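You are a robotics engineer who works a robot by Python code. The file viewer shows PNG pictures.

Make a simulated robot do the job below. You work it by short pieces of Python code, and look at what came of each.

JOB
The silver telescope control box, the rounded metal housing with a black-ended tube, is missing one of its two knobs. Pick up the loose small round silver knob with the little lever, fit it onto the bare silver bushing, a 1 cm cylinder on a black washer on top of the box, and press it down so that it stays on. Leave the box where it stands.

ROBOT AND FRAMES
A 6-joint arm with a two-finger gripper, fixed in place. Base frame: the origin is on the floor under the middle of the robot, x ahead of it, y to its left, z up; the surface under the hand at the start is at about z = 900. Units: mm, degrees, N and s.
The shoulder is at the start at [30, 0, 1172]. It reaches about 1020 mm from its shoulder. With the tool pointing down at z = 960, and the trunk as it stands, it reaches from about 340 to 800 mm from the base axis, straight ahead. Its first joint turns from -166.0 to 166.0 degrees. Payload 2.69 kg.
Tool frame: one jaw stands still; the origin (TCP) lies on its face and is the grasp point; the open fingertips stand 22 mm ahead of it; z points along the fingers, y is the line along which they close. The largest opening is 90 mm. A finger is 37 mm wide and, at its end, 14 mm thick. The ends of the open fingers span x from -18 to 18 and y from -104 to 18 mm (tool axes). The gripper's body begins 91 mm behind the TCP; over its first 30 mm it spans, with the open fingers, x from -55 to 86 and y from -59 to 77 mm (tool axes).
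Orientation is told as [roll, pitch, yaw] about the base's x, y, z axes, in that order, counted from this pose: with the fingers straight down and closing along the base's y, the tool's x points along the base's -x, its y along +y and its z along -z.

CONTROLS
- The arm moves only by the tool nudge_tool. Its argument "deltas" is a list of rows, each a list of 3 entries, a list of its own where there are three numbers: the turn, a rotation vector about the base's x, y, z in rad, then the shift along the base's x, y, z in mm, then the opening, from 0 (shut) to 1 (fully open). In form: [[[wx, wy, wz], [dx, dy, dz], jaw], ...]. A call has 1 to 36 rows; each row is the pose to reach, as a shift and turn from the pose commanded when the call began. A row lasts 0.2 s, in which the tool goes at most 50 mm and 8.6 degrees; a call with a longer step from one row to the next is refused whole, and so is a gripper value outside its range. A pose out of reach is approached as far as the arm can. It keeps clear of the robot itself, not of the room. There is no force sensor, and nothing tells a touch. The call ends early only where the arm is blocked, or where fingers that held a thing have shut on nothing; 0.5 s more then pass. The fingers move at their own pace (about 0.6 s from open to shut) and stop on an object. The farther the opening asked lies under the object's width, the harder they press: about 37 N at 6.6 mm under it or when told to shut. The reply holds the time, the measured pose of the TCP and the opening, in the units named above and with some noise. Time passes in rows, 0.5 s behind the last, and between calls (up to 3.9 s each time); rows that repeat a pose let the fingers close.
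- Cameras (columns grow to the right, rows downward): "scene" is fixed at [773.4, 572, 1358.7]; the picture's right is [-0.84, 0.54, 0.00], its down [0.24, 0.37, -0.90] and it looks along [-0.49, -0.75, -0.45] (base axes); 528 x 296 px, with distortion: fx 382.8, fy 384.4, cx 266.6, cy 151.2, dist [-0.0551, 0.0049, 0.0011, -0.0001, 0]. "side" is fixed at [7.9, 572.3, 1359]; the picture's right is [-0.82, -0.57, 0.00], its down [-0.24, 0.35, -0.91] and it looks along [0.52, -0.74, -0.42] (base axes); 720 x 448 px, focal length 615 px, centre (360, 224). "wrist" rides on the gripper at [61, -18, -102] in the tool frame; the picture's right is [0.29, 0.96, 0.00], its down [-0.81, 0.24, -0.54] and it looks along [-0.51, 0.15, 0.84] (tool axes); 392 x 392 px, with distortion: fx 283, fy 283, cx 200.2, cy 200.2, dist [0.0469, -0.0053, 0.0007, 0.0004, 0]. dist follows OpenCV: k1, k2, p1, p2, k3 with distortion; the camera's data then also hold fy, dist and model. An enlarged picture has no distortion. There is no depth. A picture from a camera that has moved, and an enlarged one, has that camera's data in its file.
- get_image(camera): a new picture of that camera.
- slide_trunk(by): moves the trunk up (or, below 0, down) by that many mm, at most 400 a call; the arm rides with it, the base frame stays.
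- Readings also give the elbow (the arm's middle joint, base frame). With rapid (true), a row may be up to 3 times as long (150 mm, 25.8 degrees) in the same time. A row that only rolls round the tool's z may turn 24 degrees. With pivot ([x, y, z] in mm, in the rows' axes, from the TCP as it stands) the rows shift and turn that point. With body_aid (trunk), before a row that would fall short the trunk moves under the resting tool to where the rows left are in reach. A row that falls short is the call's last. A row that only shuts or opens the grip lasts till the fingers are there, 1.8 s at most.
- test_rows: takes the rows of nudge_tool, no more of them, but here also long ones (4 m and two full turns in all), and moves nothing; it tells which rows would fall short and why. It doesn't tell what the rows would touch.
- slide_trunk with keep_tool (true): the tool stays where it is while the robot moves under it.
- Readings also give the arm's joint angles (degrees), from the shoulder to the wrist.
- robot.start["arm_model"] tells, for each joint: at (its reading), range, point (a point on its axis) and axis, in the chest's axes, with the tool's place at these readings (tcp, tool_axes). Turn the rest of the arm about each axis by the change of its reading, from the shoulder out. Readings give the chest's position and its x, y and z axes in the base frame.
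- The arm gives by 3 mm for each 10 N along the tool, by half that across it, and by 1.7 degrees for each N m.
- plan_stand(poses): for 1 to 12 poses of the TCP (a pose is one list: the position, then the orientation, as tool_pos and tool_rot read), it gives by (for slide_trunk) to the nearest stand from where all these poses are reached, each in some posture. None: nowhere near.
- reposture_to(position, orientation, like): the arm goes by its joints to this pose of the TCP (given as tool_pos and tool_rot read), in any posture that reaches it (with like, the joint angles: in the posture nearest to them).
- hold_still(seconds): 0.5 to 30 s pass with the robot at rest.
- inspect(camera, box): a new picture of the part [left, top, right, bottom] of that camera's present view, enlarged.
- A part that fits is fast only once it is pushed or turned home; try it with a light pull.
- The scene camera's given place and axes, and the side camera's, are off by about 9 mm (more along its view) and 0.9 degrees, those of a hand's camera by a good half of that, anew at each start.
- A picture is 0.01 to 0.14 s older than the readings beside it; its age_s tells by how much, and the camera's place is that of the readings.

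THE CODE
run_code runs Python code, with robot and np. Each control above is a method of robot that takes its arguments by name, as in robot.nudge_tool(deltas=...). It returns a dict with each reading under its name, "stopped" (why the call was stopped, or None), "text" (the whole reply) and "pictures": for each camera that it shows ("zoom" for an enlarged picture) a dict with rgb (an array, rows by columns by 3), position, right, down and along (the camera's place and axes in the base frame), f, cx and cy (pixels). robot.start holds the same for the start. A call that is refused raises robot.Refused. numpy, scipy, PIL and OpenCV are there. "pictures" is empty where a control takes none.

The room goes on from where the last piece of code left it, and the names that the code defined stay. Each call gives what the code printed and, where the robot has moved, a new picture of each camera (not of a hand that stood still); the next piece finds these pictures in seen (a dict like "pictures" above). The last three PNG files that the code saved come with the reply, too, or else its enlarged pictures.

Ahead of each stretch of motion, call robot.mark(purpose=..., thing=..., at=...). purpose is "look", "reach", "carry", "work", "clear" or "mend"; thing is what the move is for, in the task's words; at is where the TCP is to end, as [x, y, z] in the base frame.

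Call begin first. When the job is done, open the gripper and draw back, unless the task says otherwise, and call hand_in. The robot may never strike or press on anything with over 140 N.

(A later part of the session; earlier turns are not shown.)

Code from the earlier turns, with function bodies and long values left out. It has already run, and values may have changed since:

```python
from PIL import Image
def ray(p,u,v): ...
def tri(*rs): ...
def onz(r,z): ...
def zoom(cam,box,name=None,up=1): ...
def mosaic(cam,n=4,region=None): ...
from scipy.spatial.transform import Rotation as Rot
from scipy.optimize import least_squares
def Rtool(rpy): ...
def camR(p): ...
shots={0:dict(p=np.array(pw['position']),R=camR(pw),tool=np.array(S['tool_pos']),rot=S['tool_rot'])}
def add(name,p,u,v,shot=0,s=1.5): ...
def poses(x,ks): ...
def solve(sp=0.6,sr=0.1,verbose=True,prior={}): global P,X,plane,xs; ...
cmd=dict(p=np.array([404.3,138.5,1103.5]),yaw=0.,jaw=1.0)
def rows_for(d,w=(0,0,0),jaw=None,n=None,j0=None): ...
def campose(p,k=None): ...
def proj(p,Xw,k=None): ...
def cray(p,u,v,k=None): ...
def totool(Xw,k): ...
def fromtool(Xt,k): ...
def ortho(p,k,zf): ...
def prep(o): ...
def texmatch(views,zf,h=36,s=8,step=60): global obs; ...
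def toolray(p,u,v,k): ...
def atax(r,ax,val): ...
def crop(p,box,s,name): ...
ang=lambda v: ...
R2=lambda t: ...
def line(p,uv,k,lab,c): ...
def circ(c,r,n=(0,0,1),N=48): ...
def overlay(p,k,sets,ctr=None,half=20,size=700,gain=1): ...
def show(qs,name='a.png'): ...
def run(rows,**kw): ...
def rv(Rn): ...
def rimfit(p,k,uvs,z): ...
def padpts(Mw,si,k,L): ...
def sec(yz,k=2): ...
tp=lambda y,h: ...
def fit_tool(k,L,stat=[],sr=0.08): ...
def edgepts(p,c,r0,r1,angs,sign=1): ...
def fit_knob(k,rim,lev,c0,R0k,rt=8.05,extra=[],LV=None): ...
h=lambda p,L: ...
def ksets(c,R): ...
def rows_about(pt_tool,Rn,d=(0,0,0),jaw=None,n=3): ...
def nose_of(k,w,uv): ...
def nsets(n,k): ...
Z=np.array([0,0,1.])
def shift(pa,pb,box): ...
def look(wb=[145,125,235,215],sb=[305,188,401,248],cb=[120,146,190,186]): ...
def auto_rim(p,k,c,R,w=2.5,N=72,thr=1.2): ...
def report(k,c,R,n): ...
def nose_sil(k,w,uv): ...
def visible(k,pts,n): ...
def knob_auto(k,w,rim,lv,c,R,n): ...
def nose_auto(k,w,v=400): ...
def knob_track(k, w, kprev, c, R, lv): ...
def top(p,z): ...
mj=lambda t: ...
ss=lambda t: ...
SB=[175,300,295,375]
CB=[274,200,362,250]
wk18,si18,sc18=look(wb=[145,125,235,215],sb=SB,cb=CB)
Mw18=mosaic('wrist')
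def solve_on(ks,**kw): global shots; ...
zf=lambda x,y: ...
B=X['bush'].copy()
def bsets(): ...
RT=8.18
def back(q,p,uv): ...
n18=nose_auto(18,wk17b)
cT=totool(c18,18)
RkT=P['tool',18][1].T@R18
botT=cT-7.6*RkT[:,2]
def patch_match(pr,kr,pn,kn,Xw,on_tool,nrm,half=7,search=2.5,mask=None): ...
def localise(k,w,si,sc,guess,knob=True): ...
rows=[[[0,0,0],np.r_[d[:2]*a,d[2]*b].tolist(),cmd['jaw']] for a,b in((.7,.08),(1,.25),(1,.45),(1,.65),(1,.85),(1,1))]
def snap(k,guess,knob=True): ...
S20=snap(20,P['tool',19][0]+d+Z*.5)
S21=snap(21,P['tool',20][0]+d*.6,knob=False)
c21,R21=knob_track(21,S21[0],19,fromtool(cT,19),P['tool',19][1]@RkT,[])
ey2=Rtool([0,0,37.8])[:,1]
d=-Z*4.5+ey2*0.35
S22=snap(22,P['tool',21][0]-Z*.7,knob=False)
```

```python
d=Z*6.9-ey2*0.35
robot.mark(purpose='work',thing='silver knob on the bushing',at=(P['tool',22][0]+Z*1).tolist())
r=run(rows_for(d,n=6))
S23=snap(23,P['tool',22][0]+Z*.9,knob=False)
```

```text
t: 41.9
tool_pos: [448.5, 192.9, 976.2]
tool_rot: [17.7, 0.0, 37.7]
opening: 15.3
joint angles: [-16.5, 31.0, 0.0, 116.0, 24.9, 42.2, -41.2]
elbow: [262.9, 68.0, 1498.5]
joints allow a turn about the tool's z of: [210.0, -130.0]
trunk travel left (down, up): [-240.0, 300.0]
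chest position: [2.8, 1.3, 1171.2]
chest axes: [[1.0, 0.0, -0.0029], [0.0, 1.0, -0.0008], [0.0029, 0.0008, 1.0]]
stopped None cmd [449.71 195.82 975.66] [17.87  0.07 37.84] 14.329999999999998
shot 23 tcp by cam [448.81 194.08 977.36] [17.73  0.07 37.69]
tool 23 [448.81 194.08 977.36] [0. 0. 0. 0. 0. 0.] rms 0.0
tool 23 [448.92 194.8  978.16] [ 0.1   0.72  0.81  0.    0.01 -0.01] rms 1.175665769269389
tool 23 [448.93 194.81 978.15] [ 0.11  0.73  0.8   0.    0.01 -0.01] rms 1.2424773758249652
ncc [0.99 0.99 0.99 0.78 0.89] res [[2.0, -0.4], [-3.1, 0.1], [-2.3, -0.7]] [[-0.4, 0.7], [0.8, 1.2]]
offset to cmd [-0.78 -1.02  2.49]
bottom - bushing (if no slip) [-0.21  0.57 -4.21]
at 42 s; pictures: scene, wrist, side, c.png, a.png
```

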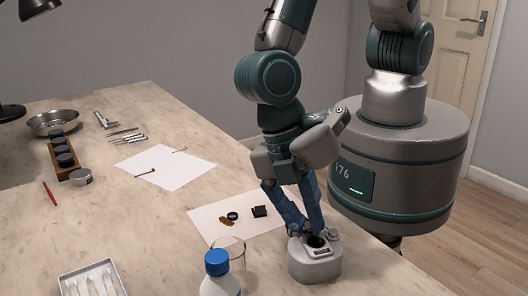

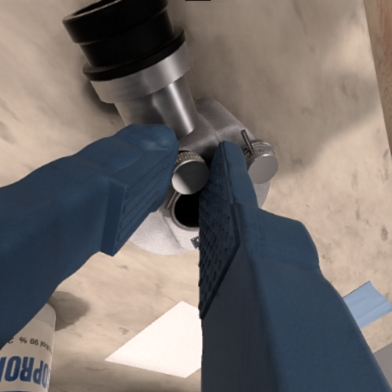

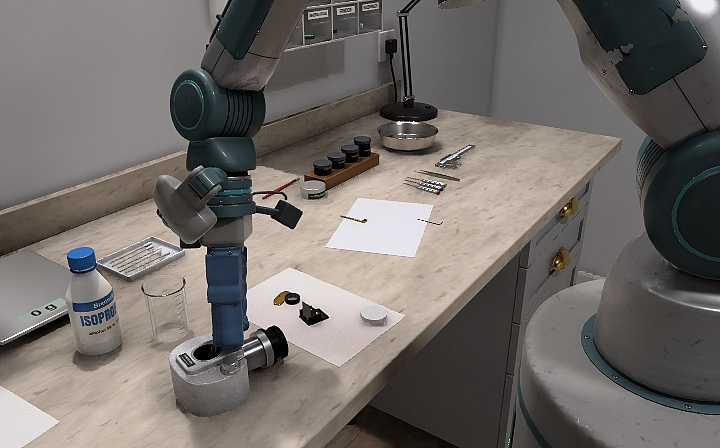

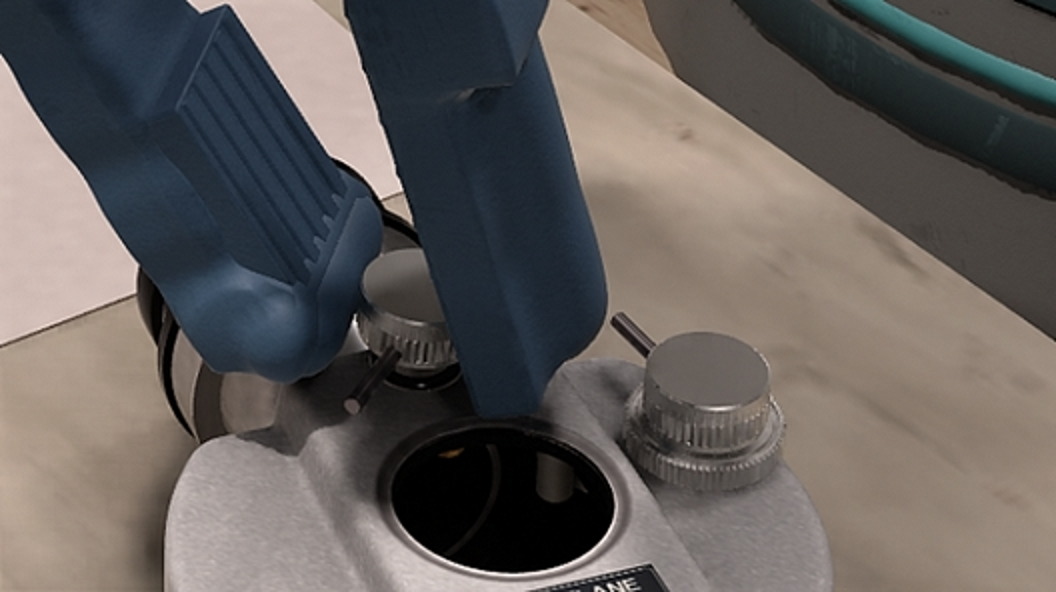

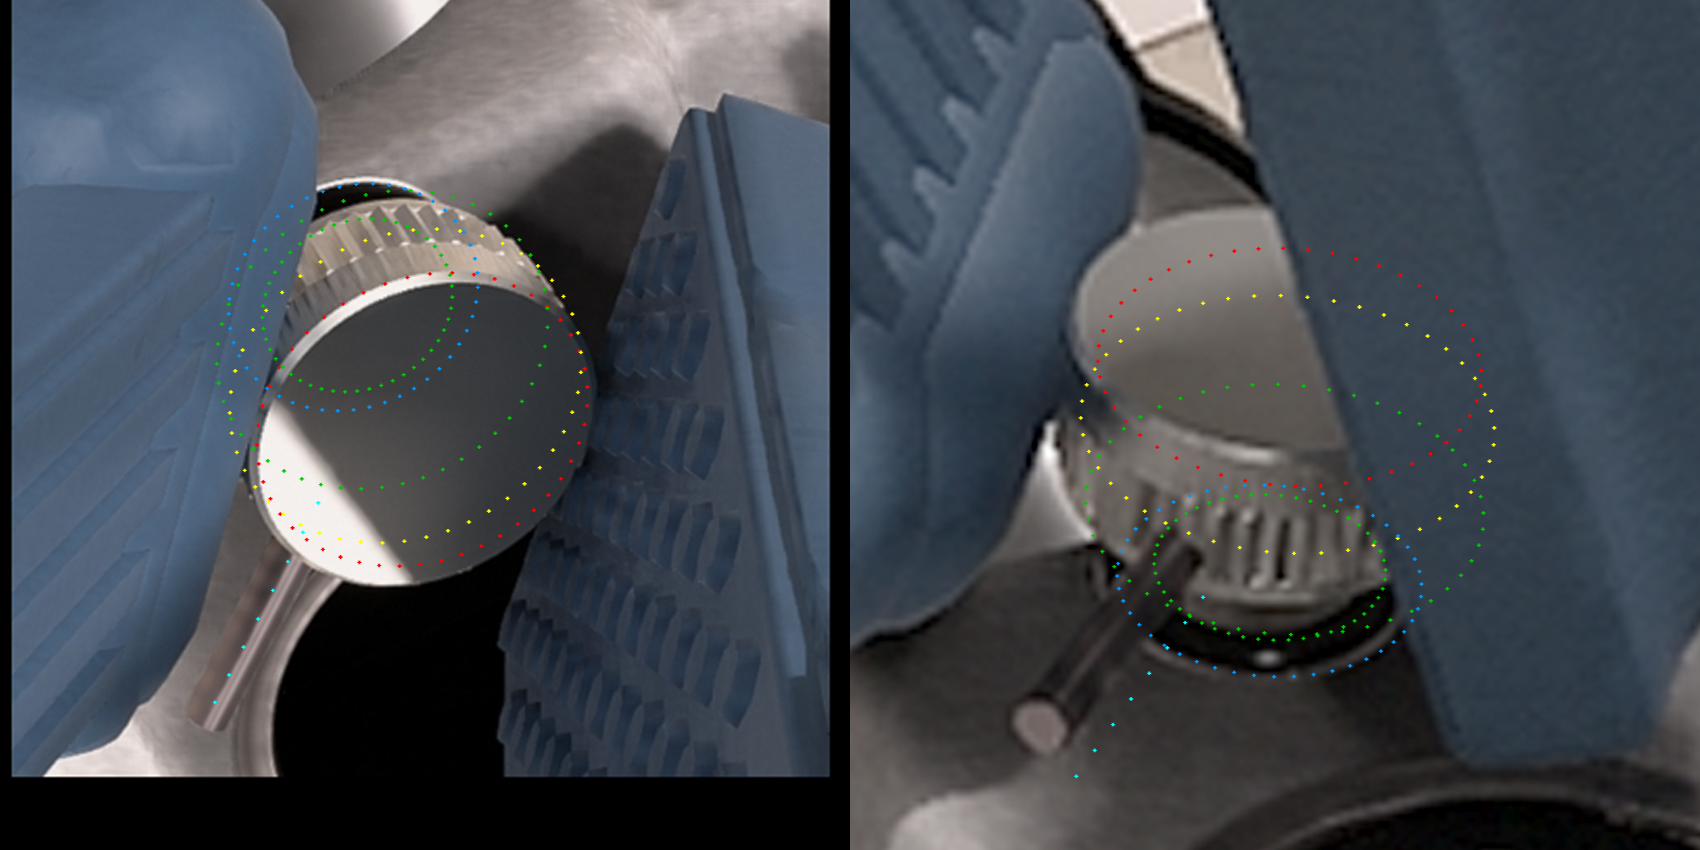

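```python
X0=dict(X);B0=B.copy()
boxpts={'k2':(X['k2'],9),'lev2':(X['lev2'],3),'L1':(X['L1'],4),'L4':(X['L4'],4),'hole':(np.array([458.8,215.0,952.]),16)}
tubeP=tri(cray(si18,960/2,400/2),cray(sc18,340/2,238/2))[0];print('tube',tubeP)
def boxshift(si,sc):
    M=[]
    for n,(Xw,hf) in boxpts.items():
        for pr,pn in((si18,si),(sc18,sc)):
            if pr is sc18 and n[0]=='L':continue
            uv,qq=patch_match(pr,18,pn,18,Xw,False,None,hf,3);M.append((Xw,pn,uv,qq,n))
    for pr,pn,uv0 in((si18,si,(1200,330)),(sc18,sc,(165,300))):
        o,dd=cray(pr,uv0[0]/2,uv0[1]/2);Xw=onz((o,dd),940 if pr is si18 else 928);uv,qq=patch_match(pr,18,pn,18,Xw,False,None,4,3);M.append((Xw,pn,uv,qq,'tube'))
    T_=lambda e,Xw:B0+Rot.from_euler('z',e[2],degrees=True).apply(Xw-B0)+[e[0],e[1],e[3]]
    s=least_squares(lambda e:np.concatenate([proj(p,T_(e,Xw))-uv for Xw,p,uv,qq,n in M]),np.zeros(4),loss='cauchy',f_scale=.5)
    print('box dx dy yaw dz',s.x,[(m[4],round(m[3],2),np.round(r_,1).tolist()) for m,r_ in zip(M,s.fun.reshape(-1,2))]);return s.x
e=boxshift(S23[2],S23[3])
def loc_fixed(k,si,sc):
    for it in range(2):
        L=[]
        for n,pr,pn,hf,m in [('F3',sc18,sc,8,'blue'),('F2',si18,si,5,'blue'),('F3',si18,si,5,'blue')]:
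            uv,qq=patch_match(pr,18,pn,k,X[n],True,None,hf,2.5 if it==0 else .8,m);L.append((n,pn,*uv))
        fit_tool(k,L,sr=0.05)
    print('offset to cmd',P['tool',k][0]-shots[k]['cmd'])
loc_fixed(23,S23[2],S23[3])
w=zoom('wrist',[145,125,235,215],'a.png',2);cz=zoom('scene',[286,212,342,244],'b.png',2);sz=zoom('side',SB,'c.png',2)
print(np.abs(w['rgb'].astype(int)-S23[0]['rgb']).mean())
```

```text
tube [442.12 161.92 950.57]
box dx dy yaw dz [ 0.22 -0.97  0.18 -0.02] [('k2', np.float32(0.81), [-0.2, 0.1]), ('k2', np.float32(0.89), [0.0, 0.2]), ('lev2', np.float32(0.97), [0.4, 0.0]), ('lev2', np.float32(0.73), [-0.8, -0.6]), ('L1', np.float32(0.98), [-0.0, -0.1]), ('L4', np.float32(0.98), [-0.0, 0.0]), ('hole', np.float32(0.82), [0.1, 0.0]), ('hole', np.float32(0.84), [0.1, 0.1]), ('tube', np.float32(0.99), [-0.2, 0.1]), ('tube', np.float32(0.62), [0.1, -0.8])]
tool 23 [449.02 194.12 977.6 ] [ 0.21  0.04  0.24 -0.    0.    0.  ] rms 0.28430536978972215
tool 23 [449.02 194.11 977.61] [ 0.21  0.04  0.25 -0.    0.    0.  ] rms 0.2914093193960255
offset to cmd [-0.69 -1.71  1.94]
8.214418037623213
at 42 s; pictures: a.png, b.png, c.png
```

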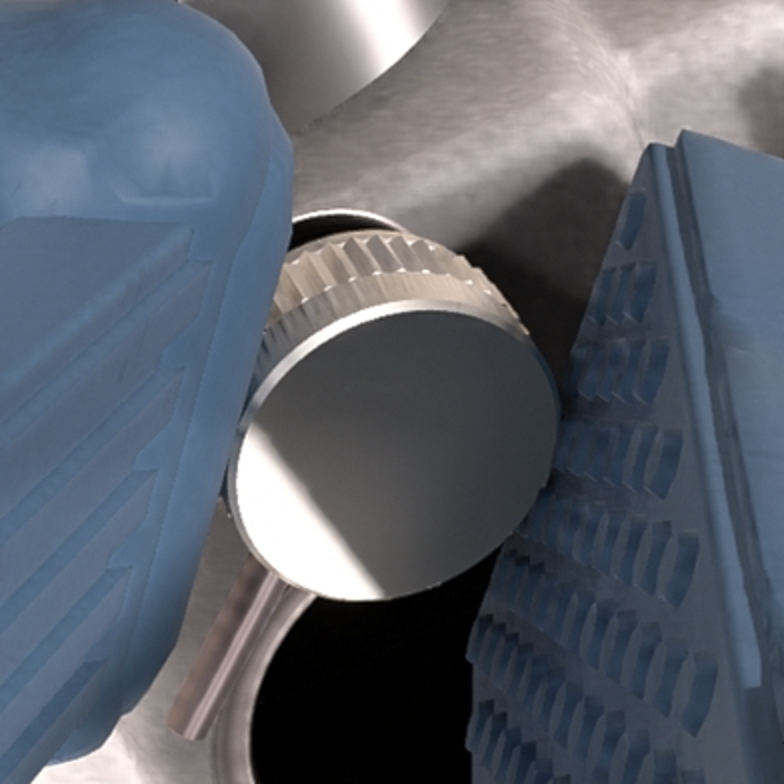

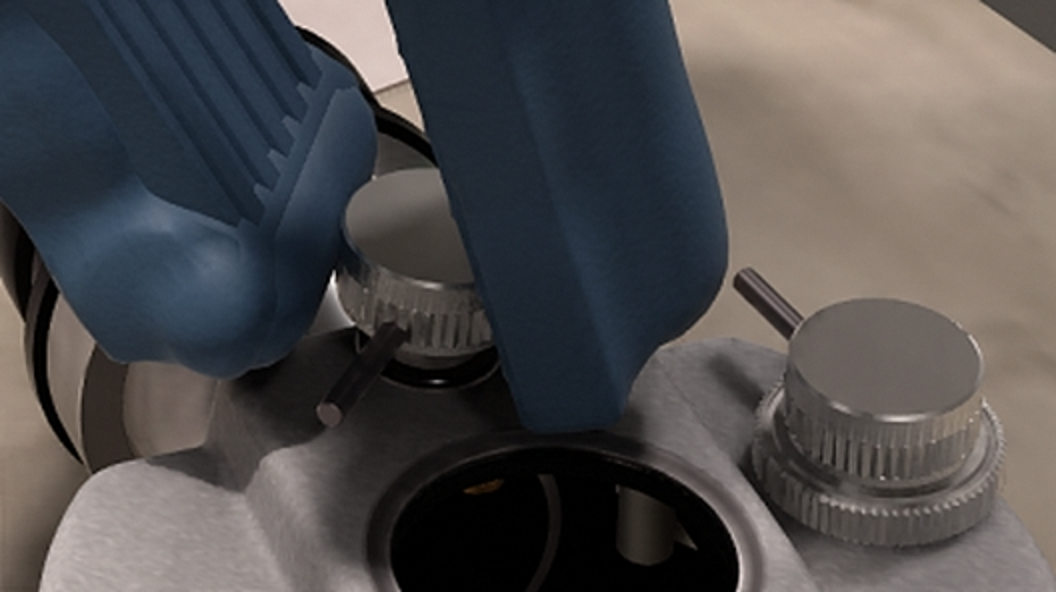

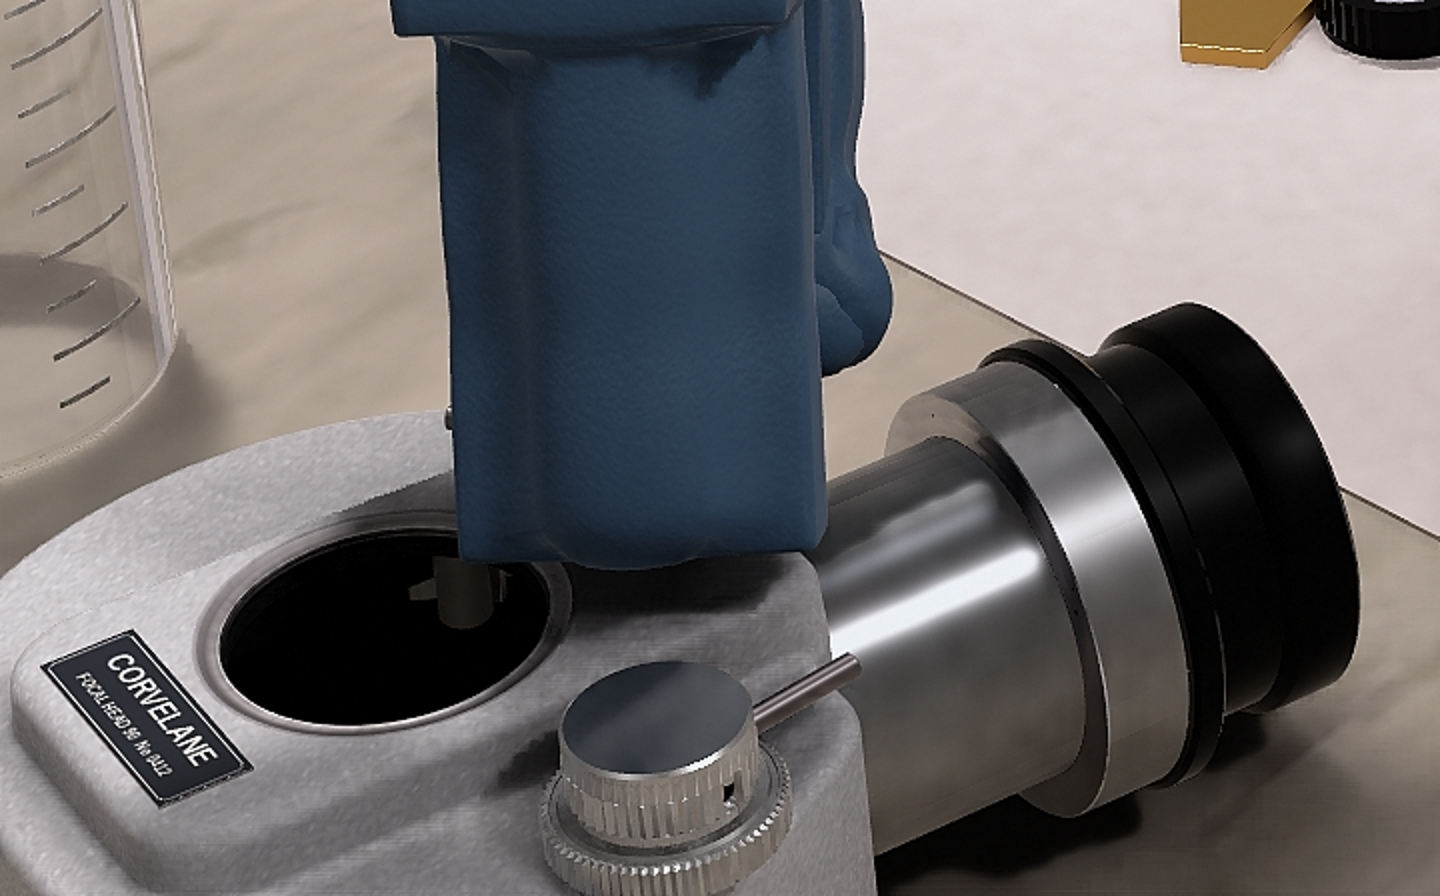

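```python
B=B0+[e[0],e[1],0]
n23=nose_sil(23,w,(246,390))
rim=h(w,[(420,311),(350,322),(285,365),(237,470),(255,540),(310,588),(375,599),(450,579),(522,517),(555,430),(535,362),(485,324)])
lv=h(w,[(188,732)])+h(cz,[(328,414)])
c23,R23=knob_auto(23,w,rim,lv,fromtool(cT,23),P['tool',23][1]@RkT,n23)
c23,R23=knob_auto(23,w,None,lv,c23,R23,n23)
print(n23,'top',c23-B,'bottom',c23-7.6*R23[:,2]-B,'nose',n23)
show([overlay(w,23,ksets(c23,R23)+bsets()[1:],half=18,size=850),overlay(cz,23,ksets(c23,R23)+bsets()[1:],ctr=B,half=18,size=850,gain=1.4)],'a.png')
for k,Sx,l1,l2 in((20,S20,(196,719),(359,403)),(21,S21,(198,719),(359,429)),(22,S22,(198,719),(358,432))):
    print(k);c_,R_=fromtool(cT,k),P['tool',k][1]@RkT;lv_=h(Sx[0],[l1])+h(Sx[3],[l2])
    for i in range(2):c_,R_=fit_knob(k,visible(k,auto_rim(Sx[0],k,c_,R_,w=3),n18),lv_,c_,R_,rt=RT)
    print('top',c_-B0,'bottom',c_-7.6*R_[:,2]-B0)
```

```text
knob [451.34 191.06 964.24] rpy [-1.79 -1.47 26.38] sd [0.03 0.11 0.16 0.29 0.31 0.32] rms 1.6918102660367573 in tool [ 0.02 -7.72 11.57]
knob [451.24 190.88 964.72] rpy [-3.22 -1.32 26.78] sd [0.02 0.07 0.1  0.14 0.15 0.28] rms 0.6965735117621079 in tool [ 0.2  -7.65 11.08]
nose in knob [  3.04 -14.83  -2.93] axis in tool [ 0.01  0.36 -0.93]
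A [ 0.16  0.28 14.15] B [  0.25 -15.58   8.02] tilt in tool [ 0.76 21.14]
knob [451.24 190.89 964.71] rpy [-3.18 -1.29 26.76] sd [0.02 0.07 0.1  0.14 0.14 0.28] rms 0.6905218638316489 in tool [ 0.2  -7.65 11.09]
nose in knob [  3.05 -14.84  -2.91] axis in tool [ 0.01  0.36 -0.93]
A [ 0.16  0.28 14.15] B [  0.24 -15.58   8.03] tilt in tool [ 0.73 21.09]
[-22.82   8.36] top [-0.26  0.42  4.62] bottom [ 0.08  0.12 -2.97] nose [-22.82   8.36]
20
knob [451.11 191.24 965.5 ] rpy [-0.02 -1.85 27.25] sd [0.02 0.09 0.12 0.17 0.2  0.31] rms 0.8348891119511146 in tool [-0.07 -7.79 12.9 ]
knob [451.11 191.19 965.56] rpy [-0.24 -1.76 27.39] sd [0.02 0.09 0.12 0.17 0.2  0.31] rms 0.9659491355313332 in tool [-0.04 -7.81 12.84]
top [-0.17 -0.26  5.46] bottom [ 0.05 -0.18 -2.14]
21
knob [451.02 191.5  961.32] rpy [-0.6  -1.72 27.72] sd [0.02 0.09 0.12 0.17 0.19 0.31] rms 0.7673212321794936 in tool [-0.01 -7.79 12.83]
knob [451.02 191.48 961.35] rpy [-0.61 -1.71 27.74] sd [0.02 0.09 0.12 0.17 0.2  0.31] rms 0.7890102209324985 in tool [-0.  -7.8 12.8]
top [-0.26  0.03  1.25] bottom [-0.03  0.07 -6.34]
22
knob [451.11 191.53 961.02] rpy [-0.57 -1.02 27.62] sd [0.02 0.09 0.12 0.17 0.2  0.31] rms 1.9501162655175155 in tool [ 0.03 -7.71 12.6 ]
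knob [451.07 191.64 961.  ] rpy [-1.75 -1.37 27.61] sd [0.02 0.08 0.12 0.16 0.18 0.31] rms 0.9274640774927659 in tool [-0.01 -7.61 12.65]
top [-0.21  0.19  0.91] bottom [ 0.06  0.07 -6.69]
at 42 s; pictures: a.png
```

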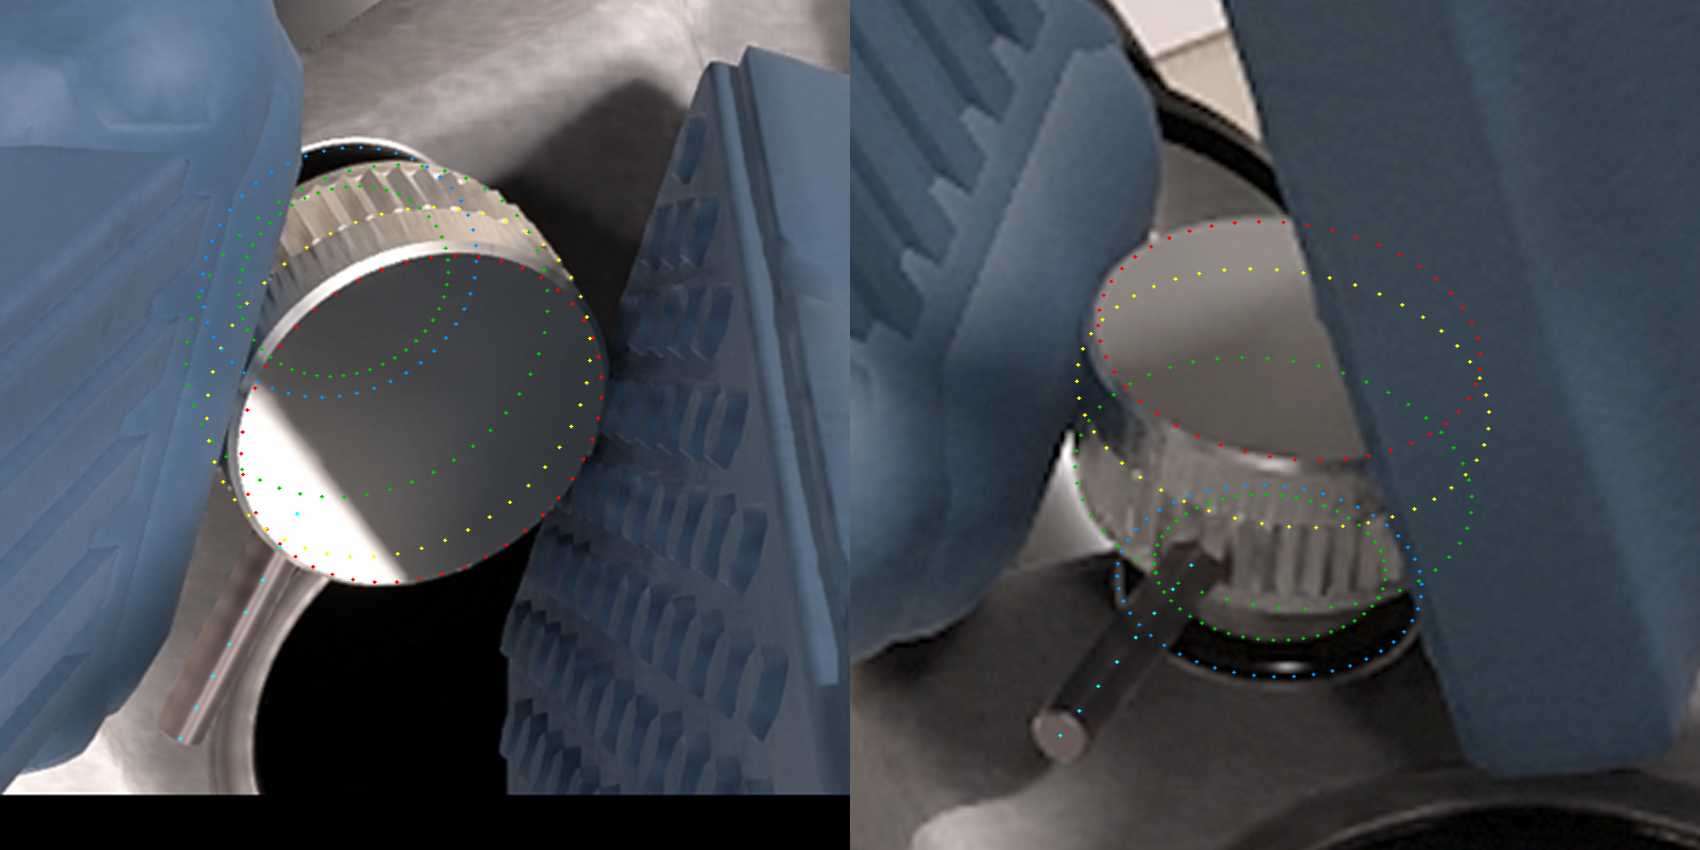

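```python
cT=totool(c23,23);RkT=P['tool',23][1].T@R23;botT=cT-7.6*RkT[:,2]
wl=np.cross(R23[:,2],Z)*0.8;a=P['tool',23][1]@botT;print(np.degrees(wl))
rows=[[(wl*s).tolist(),(a-Rot.from_rotvec(wl*s).apply(a)+Z*z).tolist(),cmd['jaw']] for s,z in((0,.6),(0,2.2),(.1,4.8),(.35,8.2),(.65,11.6),(.9,14.4),(1,15.6),(1,16))]
robot.mark(purpose='mend',thing='silver knob on the bushing',at=(P['tool',23][0]+rows[-1][1]).tolist())
r=run(rows)
w24=zoom('wrist',[145,125,235,215],'a.png',2);si24=zoom('side',SB,'b.png',2);sc24=zoom('scene',CB,'c.png',2);w24b=zoom('wrist',[190,100,288,198])
```

```text
[ 1.8   2.06 -0.  ]
t: 43.6
tool_pos: [450.3, 193.6, 993.4]
tool_rot: [20.2, 0.7, 37.7]
opening: 15.3
joint angles: [-15.4, 30.2, 0.0, 114.7, 25.8, 46.5, -42.0]
elbow: [260.3, 63.0, 1503.8]
joints allow a turn about the tool's z of: [210.0, -130.0]
trunk travel left (down, up): [-240.0, 300.0]
chest position: [2.8, 1.2, 1171.2]
chest axes: [[1.0, 0.0, -0.0029], [0.0, 1.0, -0.0007], [0.0029, 0.0007, 1.0]]
stopped None cmd [450.45 195.18 991.84] [20.56  0.6  37.85] 14.329999999999998
shot 24 tcp by cam [448.85 192.98 992.87] [20.17  0.66 37.74]
at 44 s; pictures: scene, wrist, side, a.png, b.png, c.png
```

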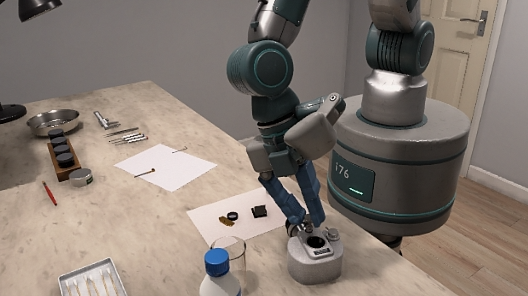

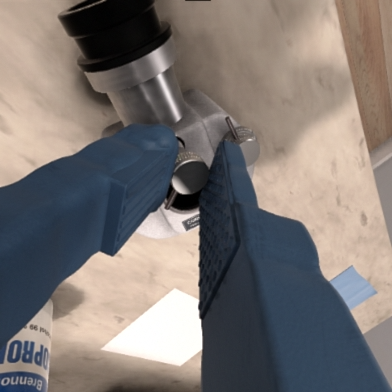

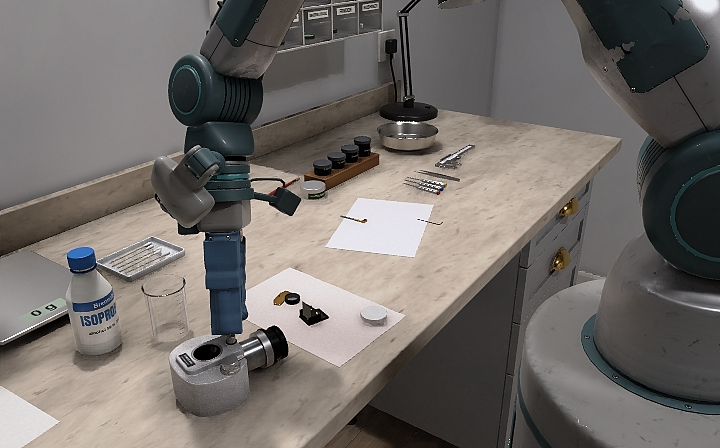

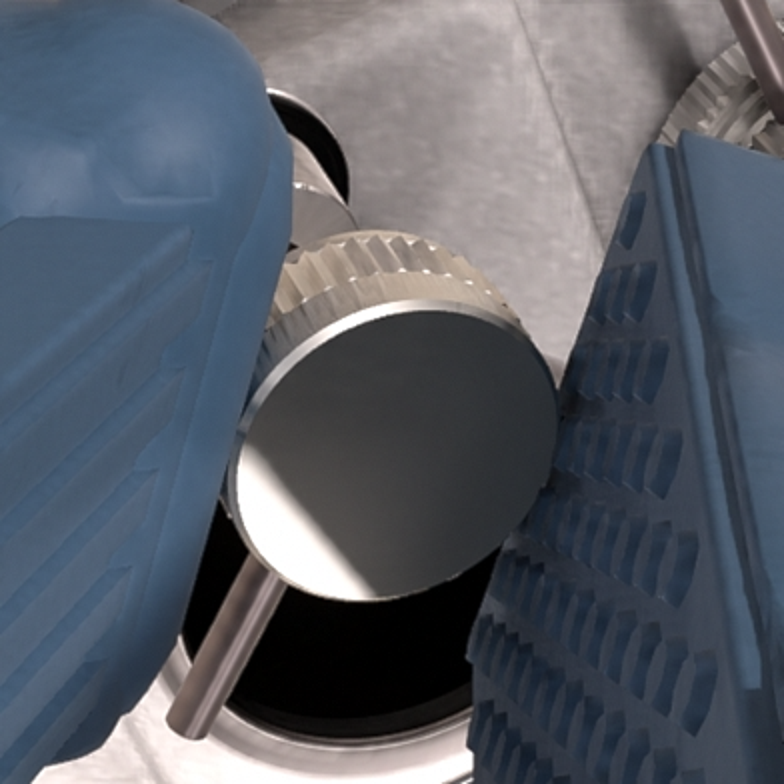

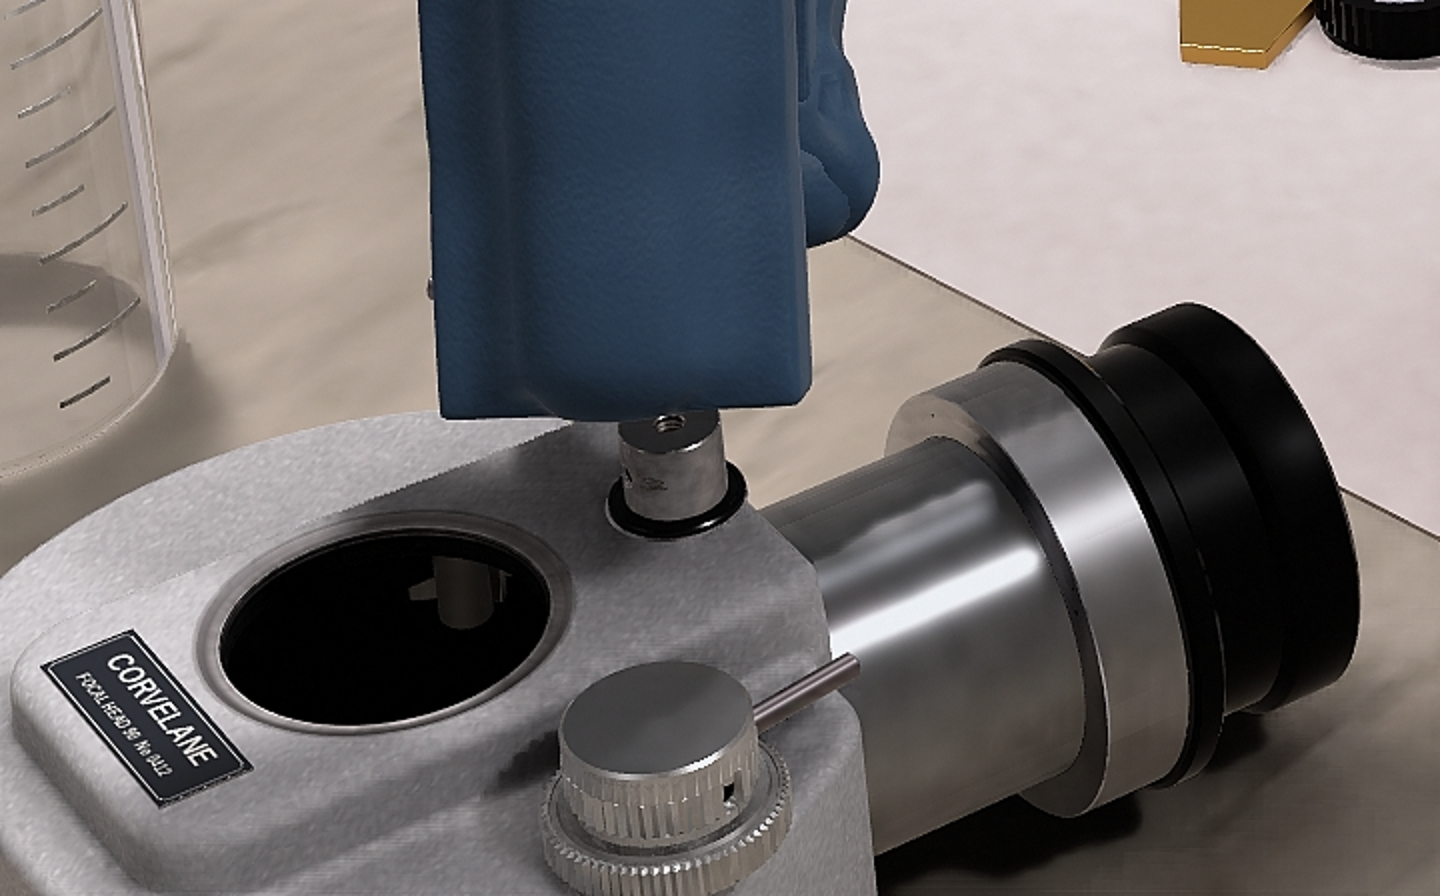

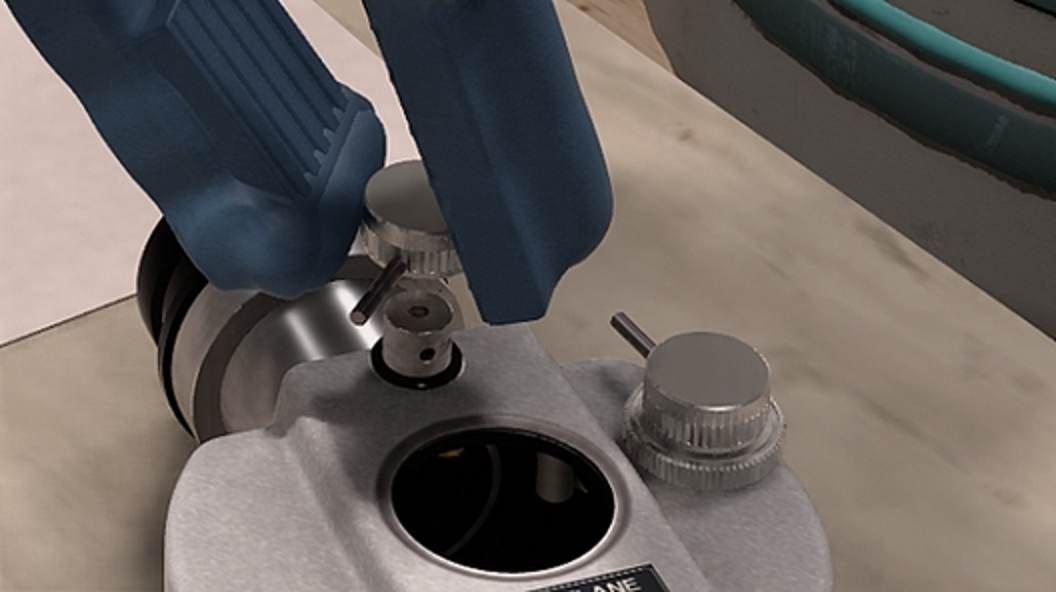

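```python
def loc2(k,w,si,sc,guess):
    global B,e
    e=boxshift(si,sc);B=B0+[e[0],e[1],0];Rb=Rot.from_euler('z',e[2],degrees=True).as_matrix();T_=lambda x:B+Rb@(x-B0)
    P['wrist','ref']=(T_(P['wrist',18][0]),Rb@P['wrist',18][1])
    fit_tool(k,[]);t,Q=P['tool',k];P['tool',k]=(guess,Q);P['wrist',k]=(P['wrist',k][0]+guess-t,P['wrist',k][1])
    for it in range(2):
        L=[];St=[];qs=[]
        for n,pr,pn,hf,m in [('F3',sc18,sc,8,'blue'),('F2',si18,si,5,'blue'),('F3',si18,si,5,'blue')]:
            uv,qq=patch_match(pr,18,pn,k,X[n],True,None,hf,2.5 if it==0 else .8,m);L.append((n,pn,*uv));qs.append(qq)
        Xw=T_(X['lev2']);uv,qq=patch_match(Mw18,'ref',w,k,Xw,False,Z,2.5,2.5 if it==0 else .8);qs.append(qq)
        if qq>.7:St.append((Xw,w,*uv,1))
        fit_tool(k,L,St,sr=0.05)
    print('ncc',np.array(qs),'offset to cmd',P['tool',k][0]-shots[k]['cmd'])
loc2(24,w24b,si24,sc24,cmd['p']+[-.65,-1.5,1.7])
c24,R24=knob_auto(24,w24,None,h(w24,[(187,732)])+h(sc24,[(359,317)]),fromtool(cT,24),P['tool',24][1]@RkT,n23)
print('bottom',c24-7.6*R24[:,2]-B,fromtool(botT,24)-B)
c=fromtool(cT,24);R=P['tool',24][1]@RkT
show([overlay(w24,24,ksets(c,R)+bsets(),half=20,size=850),overlay(sc24,24,ksets(c,R)+bsets(),ctr=B+Z*6,half=20,size=850,gain=1.4)],'a.png')
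```

```text
box dx dy yaw dz [ 0.22 -0.98  0.18 -0.02] [('k2', np.float32(0.87), [-0.2, 0.0]), ('k2', np.float32(0.89), [0.0, -0.0]), ('lev2', np.float32(0.98), [0.4, -0.0]), ('lev2', np.float32(0.98), [-0.0, 0.1]), ('L1', np.float32(0.98), [-0.0, -0.1]), ('L4', np.float32(0.98), [0.0, -0.0]), ('hole', np.float32(0.89), [0.1, -0.0]), ('hole', np.float32(0.93), [0.1, 0.1]), ('tube', np.float32(0.99), [-0.2, 0.0]), ('tube', np.float32(0.97), [0.0, -0.1])]
tool 24 [448.85 192.98 992.87] [0. 0. 0. 0. 0. 0.] rms 0.0
tool 24 [449.48 193.86 993.19] [ 0.63  0.88  0.32  0.    0.   -0.  ] rms 0.4713422506636486
tool 24 [449.47 193.87 993.17] [ 0.62  0.89  0.3   0.    0.   -0.  ] rms 0.46496178521218734
ncc [0.99 1.   1.   0.95] offset to cmd [-0.98 -1.31  1.32]
knob [451.23 190.97 980.16] rpy [-1.07 -0.1  26.93] sd [0.02 0.08 0.11 0.15 0.14 0.31] rms 0.8928475151532341 in tool [ 0.23 -7.65 11.05]
nose in knob [  3.04 -14.81  -2.99] axis in tool [ 0.01  0.36 -0.93]
A [ 0.2   0.27 14.13] B [  0.27 -15.57   7.97] tilt in tool [ 0.56 21.25]
bottom [-0.2   0.38 12.47] [-0.18  0.44 12.43]
at 44 s; pictures: a.png
```

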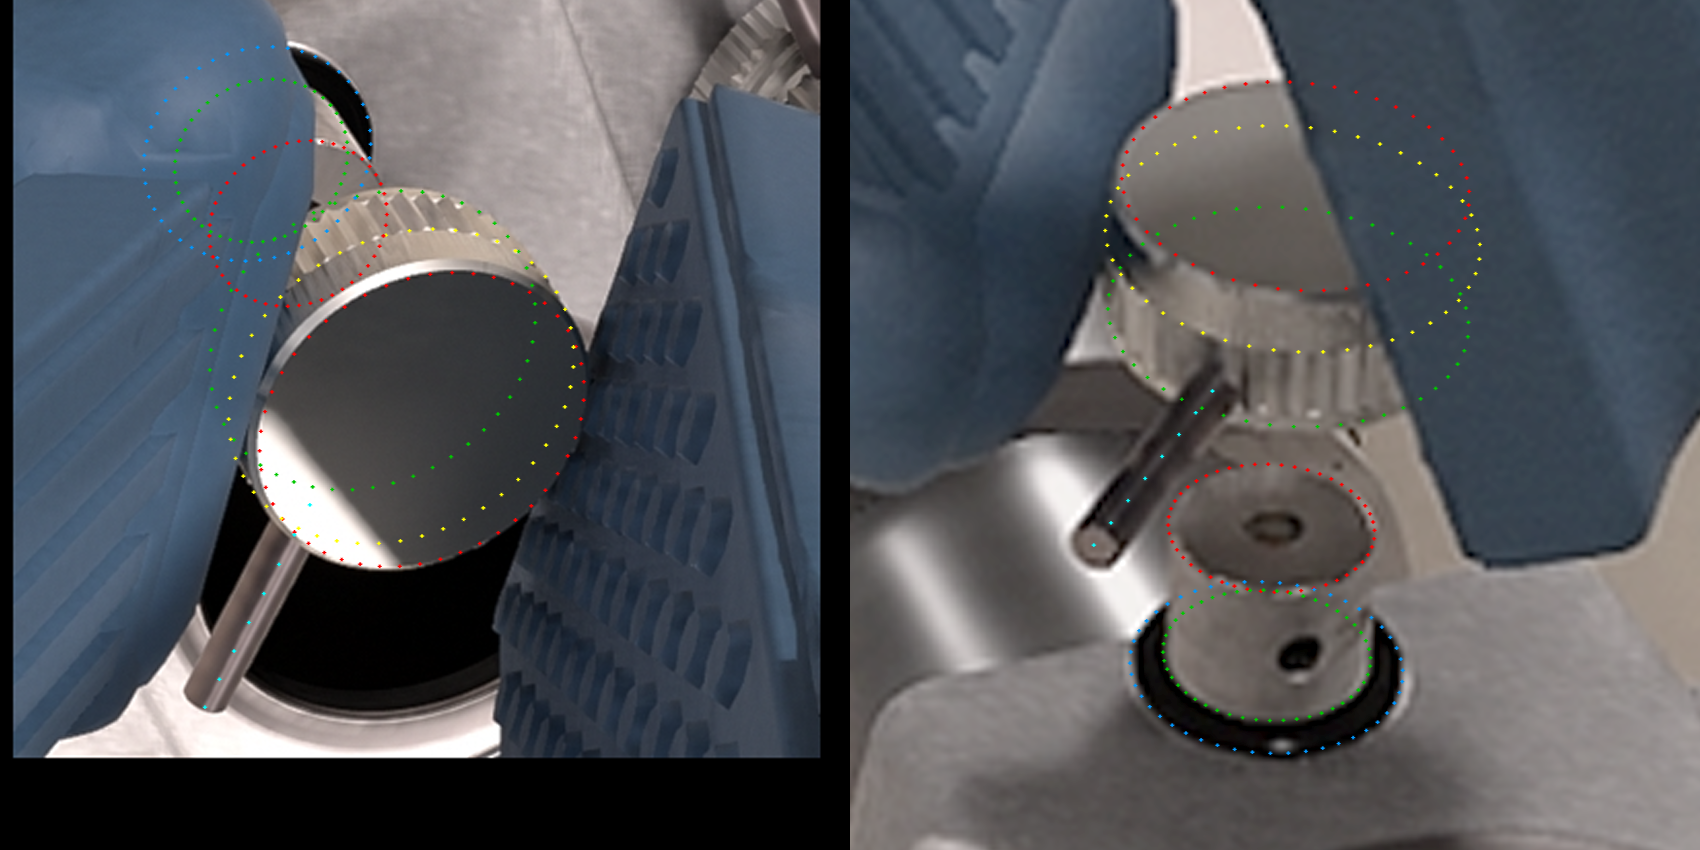

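```python
print(cmd)
print(B, B0, cT, botT, RkT, SB, CB)
print(P['tool',24])
si=zoom('side',SB,'a.png'); sc=zoom('scene',CB,'b.png'); w=zoom('wrist',[145,125,235,215],'c.png')
```

```text
{'p': array([450.45, 195.18, 991.84]), 'yaw': np.float64(-8.0), 'jaw': 0.1592222222222222, 'R': array([[-0.79, -0.57, -0.22],
       [-0.61,  0.74,  0.27],
       [ 0.01,  0.35, -0.94]])}
[451.5  190.47 960.09] [451.28 191.45 960.09] [ 0.2  -7.65 11.09] [  0.1  -10.38  18.18] [[-0.98 -0.19  0.01]
 [-0.17  0.92  0.36]
 [-0.08  0.35 -0.93]] [175, 300, 295, 375] [274, 200, 362, 250]
(array([449.47, 193.87, 993.17]), array([[-0.79, -0.57, -0.22],
       [-0.61,  0.74,  0.27],
       [ 0.01,  0.34, -0.94]]))
at 44 s; pictures: a.png, b.png, c.png
```

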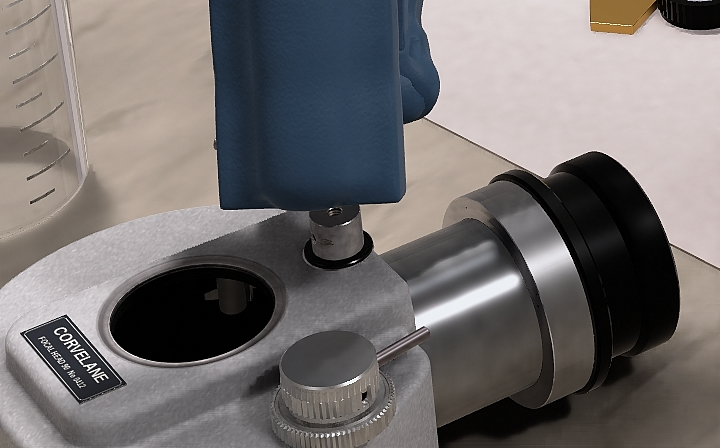

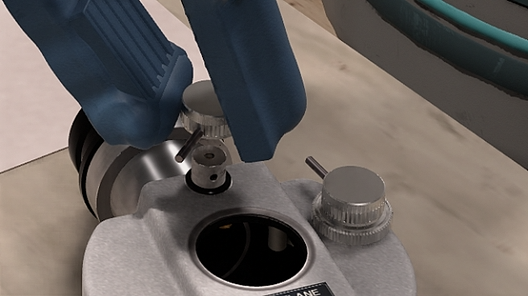

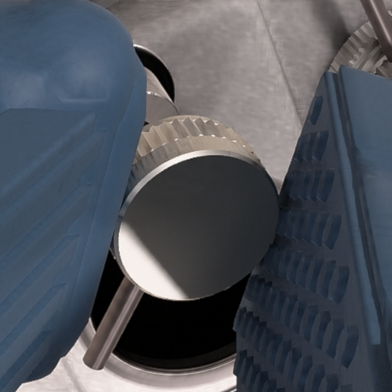

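```python
robot.mark(purpose='mend',thing='small round silver knob',at=[450.6,194.9,975.3])
r=run(rows_for([0.15,-0.3,-10.0],n=3))
si=zoom('side',SB,'a.png',2); sc=zoom('scene',CB,'b.png',2); w=zoom('wrist',[145,125,235,215],'c.png',2); wo=zoom('wrist',[190,100,288,198])
loc2(25,wo,si,sc,cmd['p']+[-.8,-1.4,1.5])
print(P['tool',25][0],B, fromtool(botT,25)-B)
```

```text
t: 44.7
tool_pos: [448.6, 192.6, 982.3]
tool_rot: [20.2, 0.7, 37.7]
opening: 15.3
joint angles: [-15.4, 31.4, 0.0, 114.8, 26.3, 45.4, -42.8]
elbow: [267.7, 63.2, 1497.9]
joints allow a turn about the tool's z of: [210.0, -130.0]
trunk travel left (down, up): [-240.0, 300.0]
chest position: [2.8, 1.3, 1171.2]
chest axes: [[1.0, 0.0, -0.0029], [0.0, 1.0, -0.0007], [0.0029, 0.0007, 1.0]]
stopped None cmd [450.6  194.88 981.84] [20.56  0.6  37.85] 14.329999999999998
shot 25 tcp by cam [449.09 192.15 983.2 ] [20.23  0.78 37.78]
box dx dy yaw dz [ 0.22 -0.98  0.19 -0.01] [('k2', np.float32(0.85), [-0.1, 0.0]), ('k2', np.float32(0.89), [0.0, 0.2]), ('lev2', np.float32(0.97), [0.4, -0.0]), ('lev2', np.float32(0.98), [-0.0, 0.1]), ('L1', np.float32(0.97), [-0.0, -0.1]), ('L4', np.float32(0.98), [0.0, -0.0]), ('hole', np.float32(0.86), [0.1, -0.0]), ('hole', np.float32(0.9), [0.1, 0.1]), ('tube', np.float32(0.99), [-0.2, 0.0]), ('tube', np.float32(0.8), [0.0, -0.4])]
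tool 25 [449.09 192.15 983.2 ] [0. 0. 0. 0. 0. 0.] rms 0.0
tool 25 [449.58 193.38 983.54] [0.49 1.23 0.34 0.   0.   0.  ] rms 0.5752567608547688
tool 25 [449.6  193.36 983.54] [0.51 1.21 0.34 0.   0.   0.  ] rms 0.5513788914857203
ncc [0.99 1.   1.   0.95] offset to cmd [-1.   -1.52  1.69]
[449.6  193.36 983.54] [451.5  190.47 960.09] [-0.09 -0.08  2.79]
at 45 s; pictures: scene, wrist, side, a.png, b.png, c.png
```

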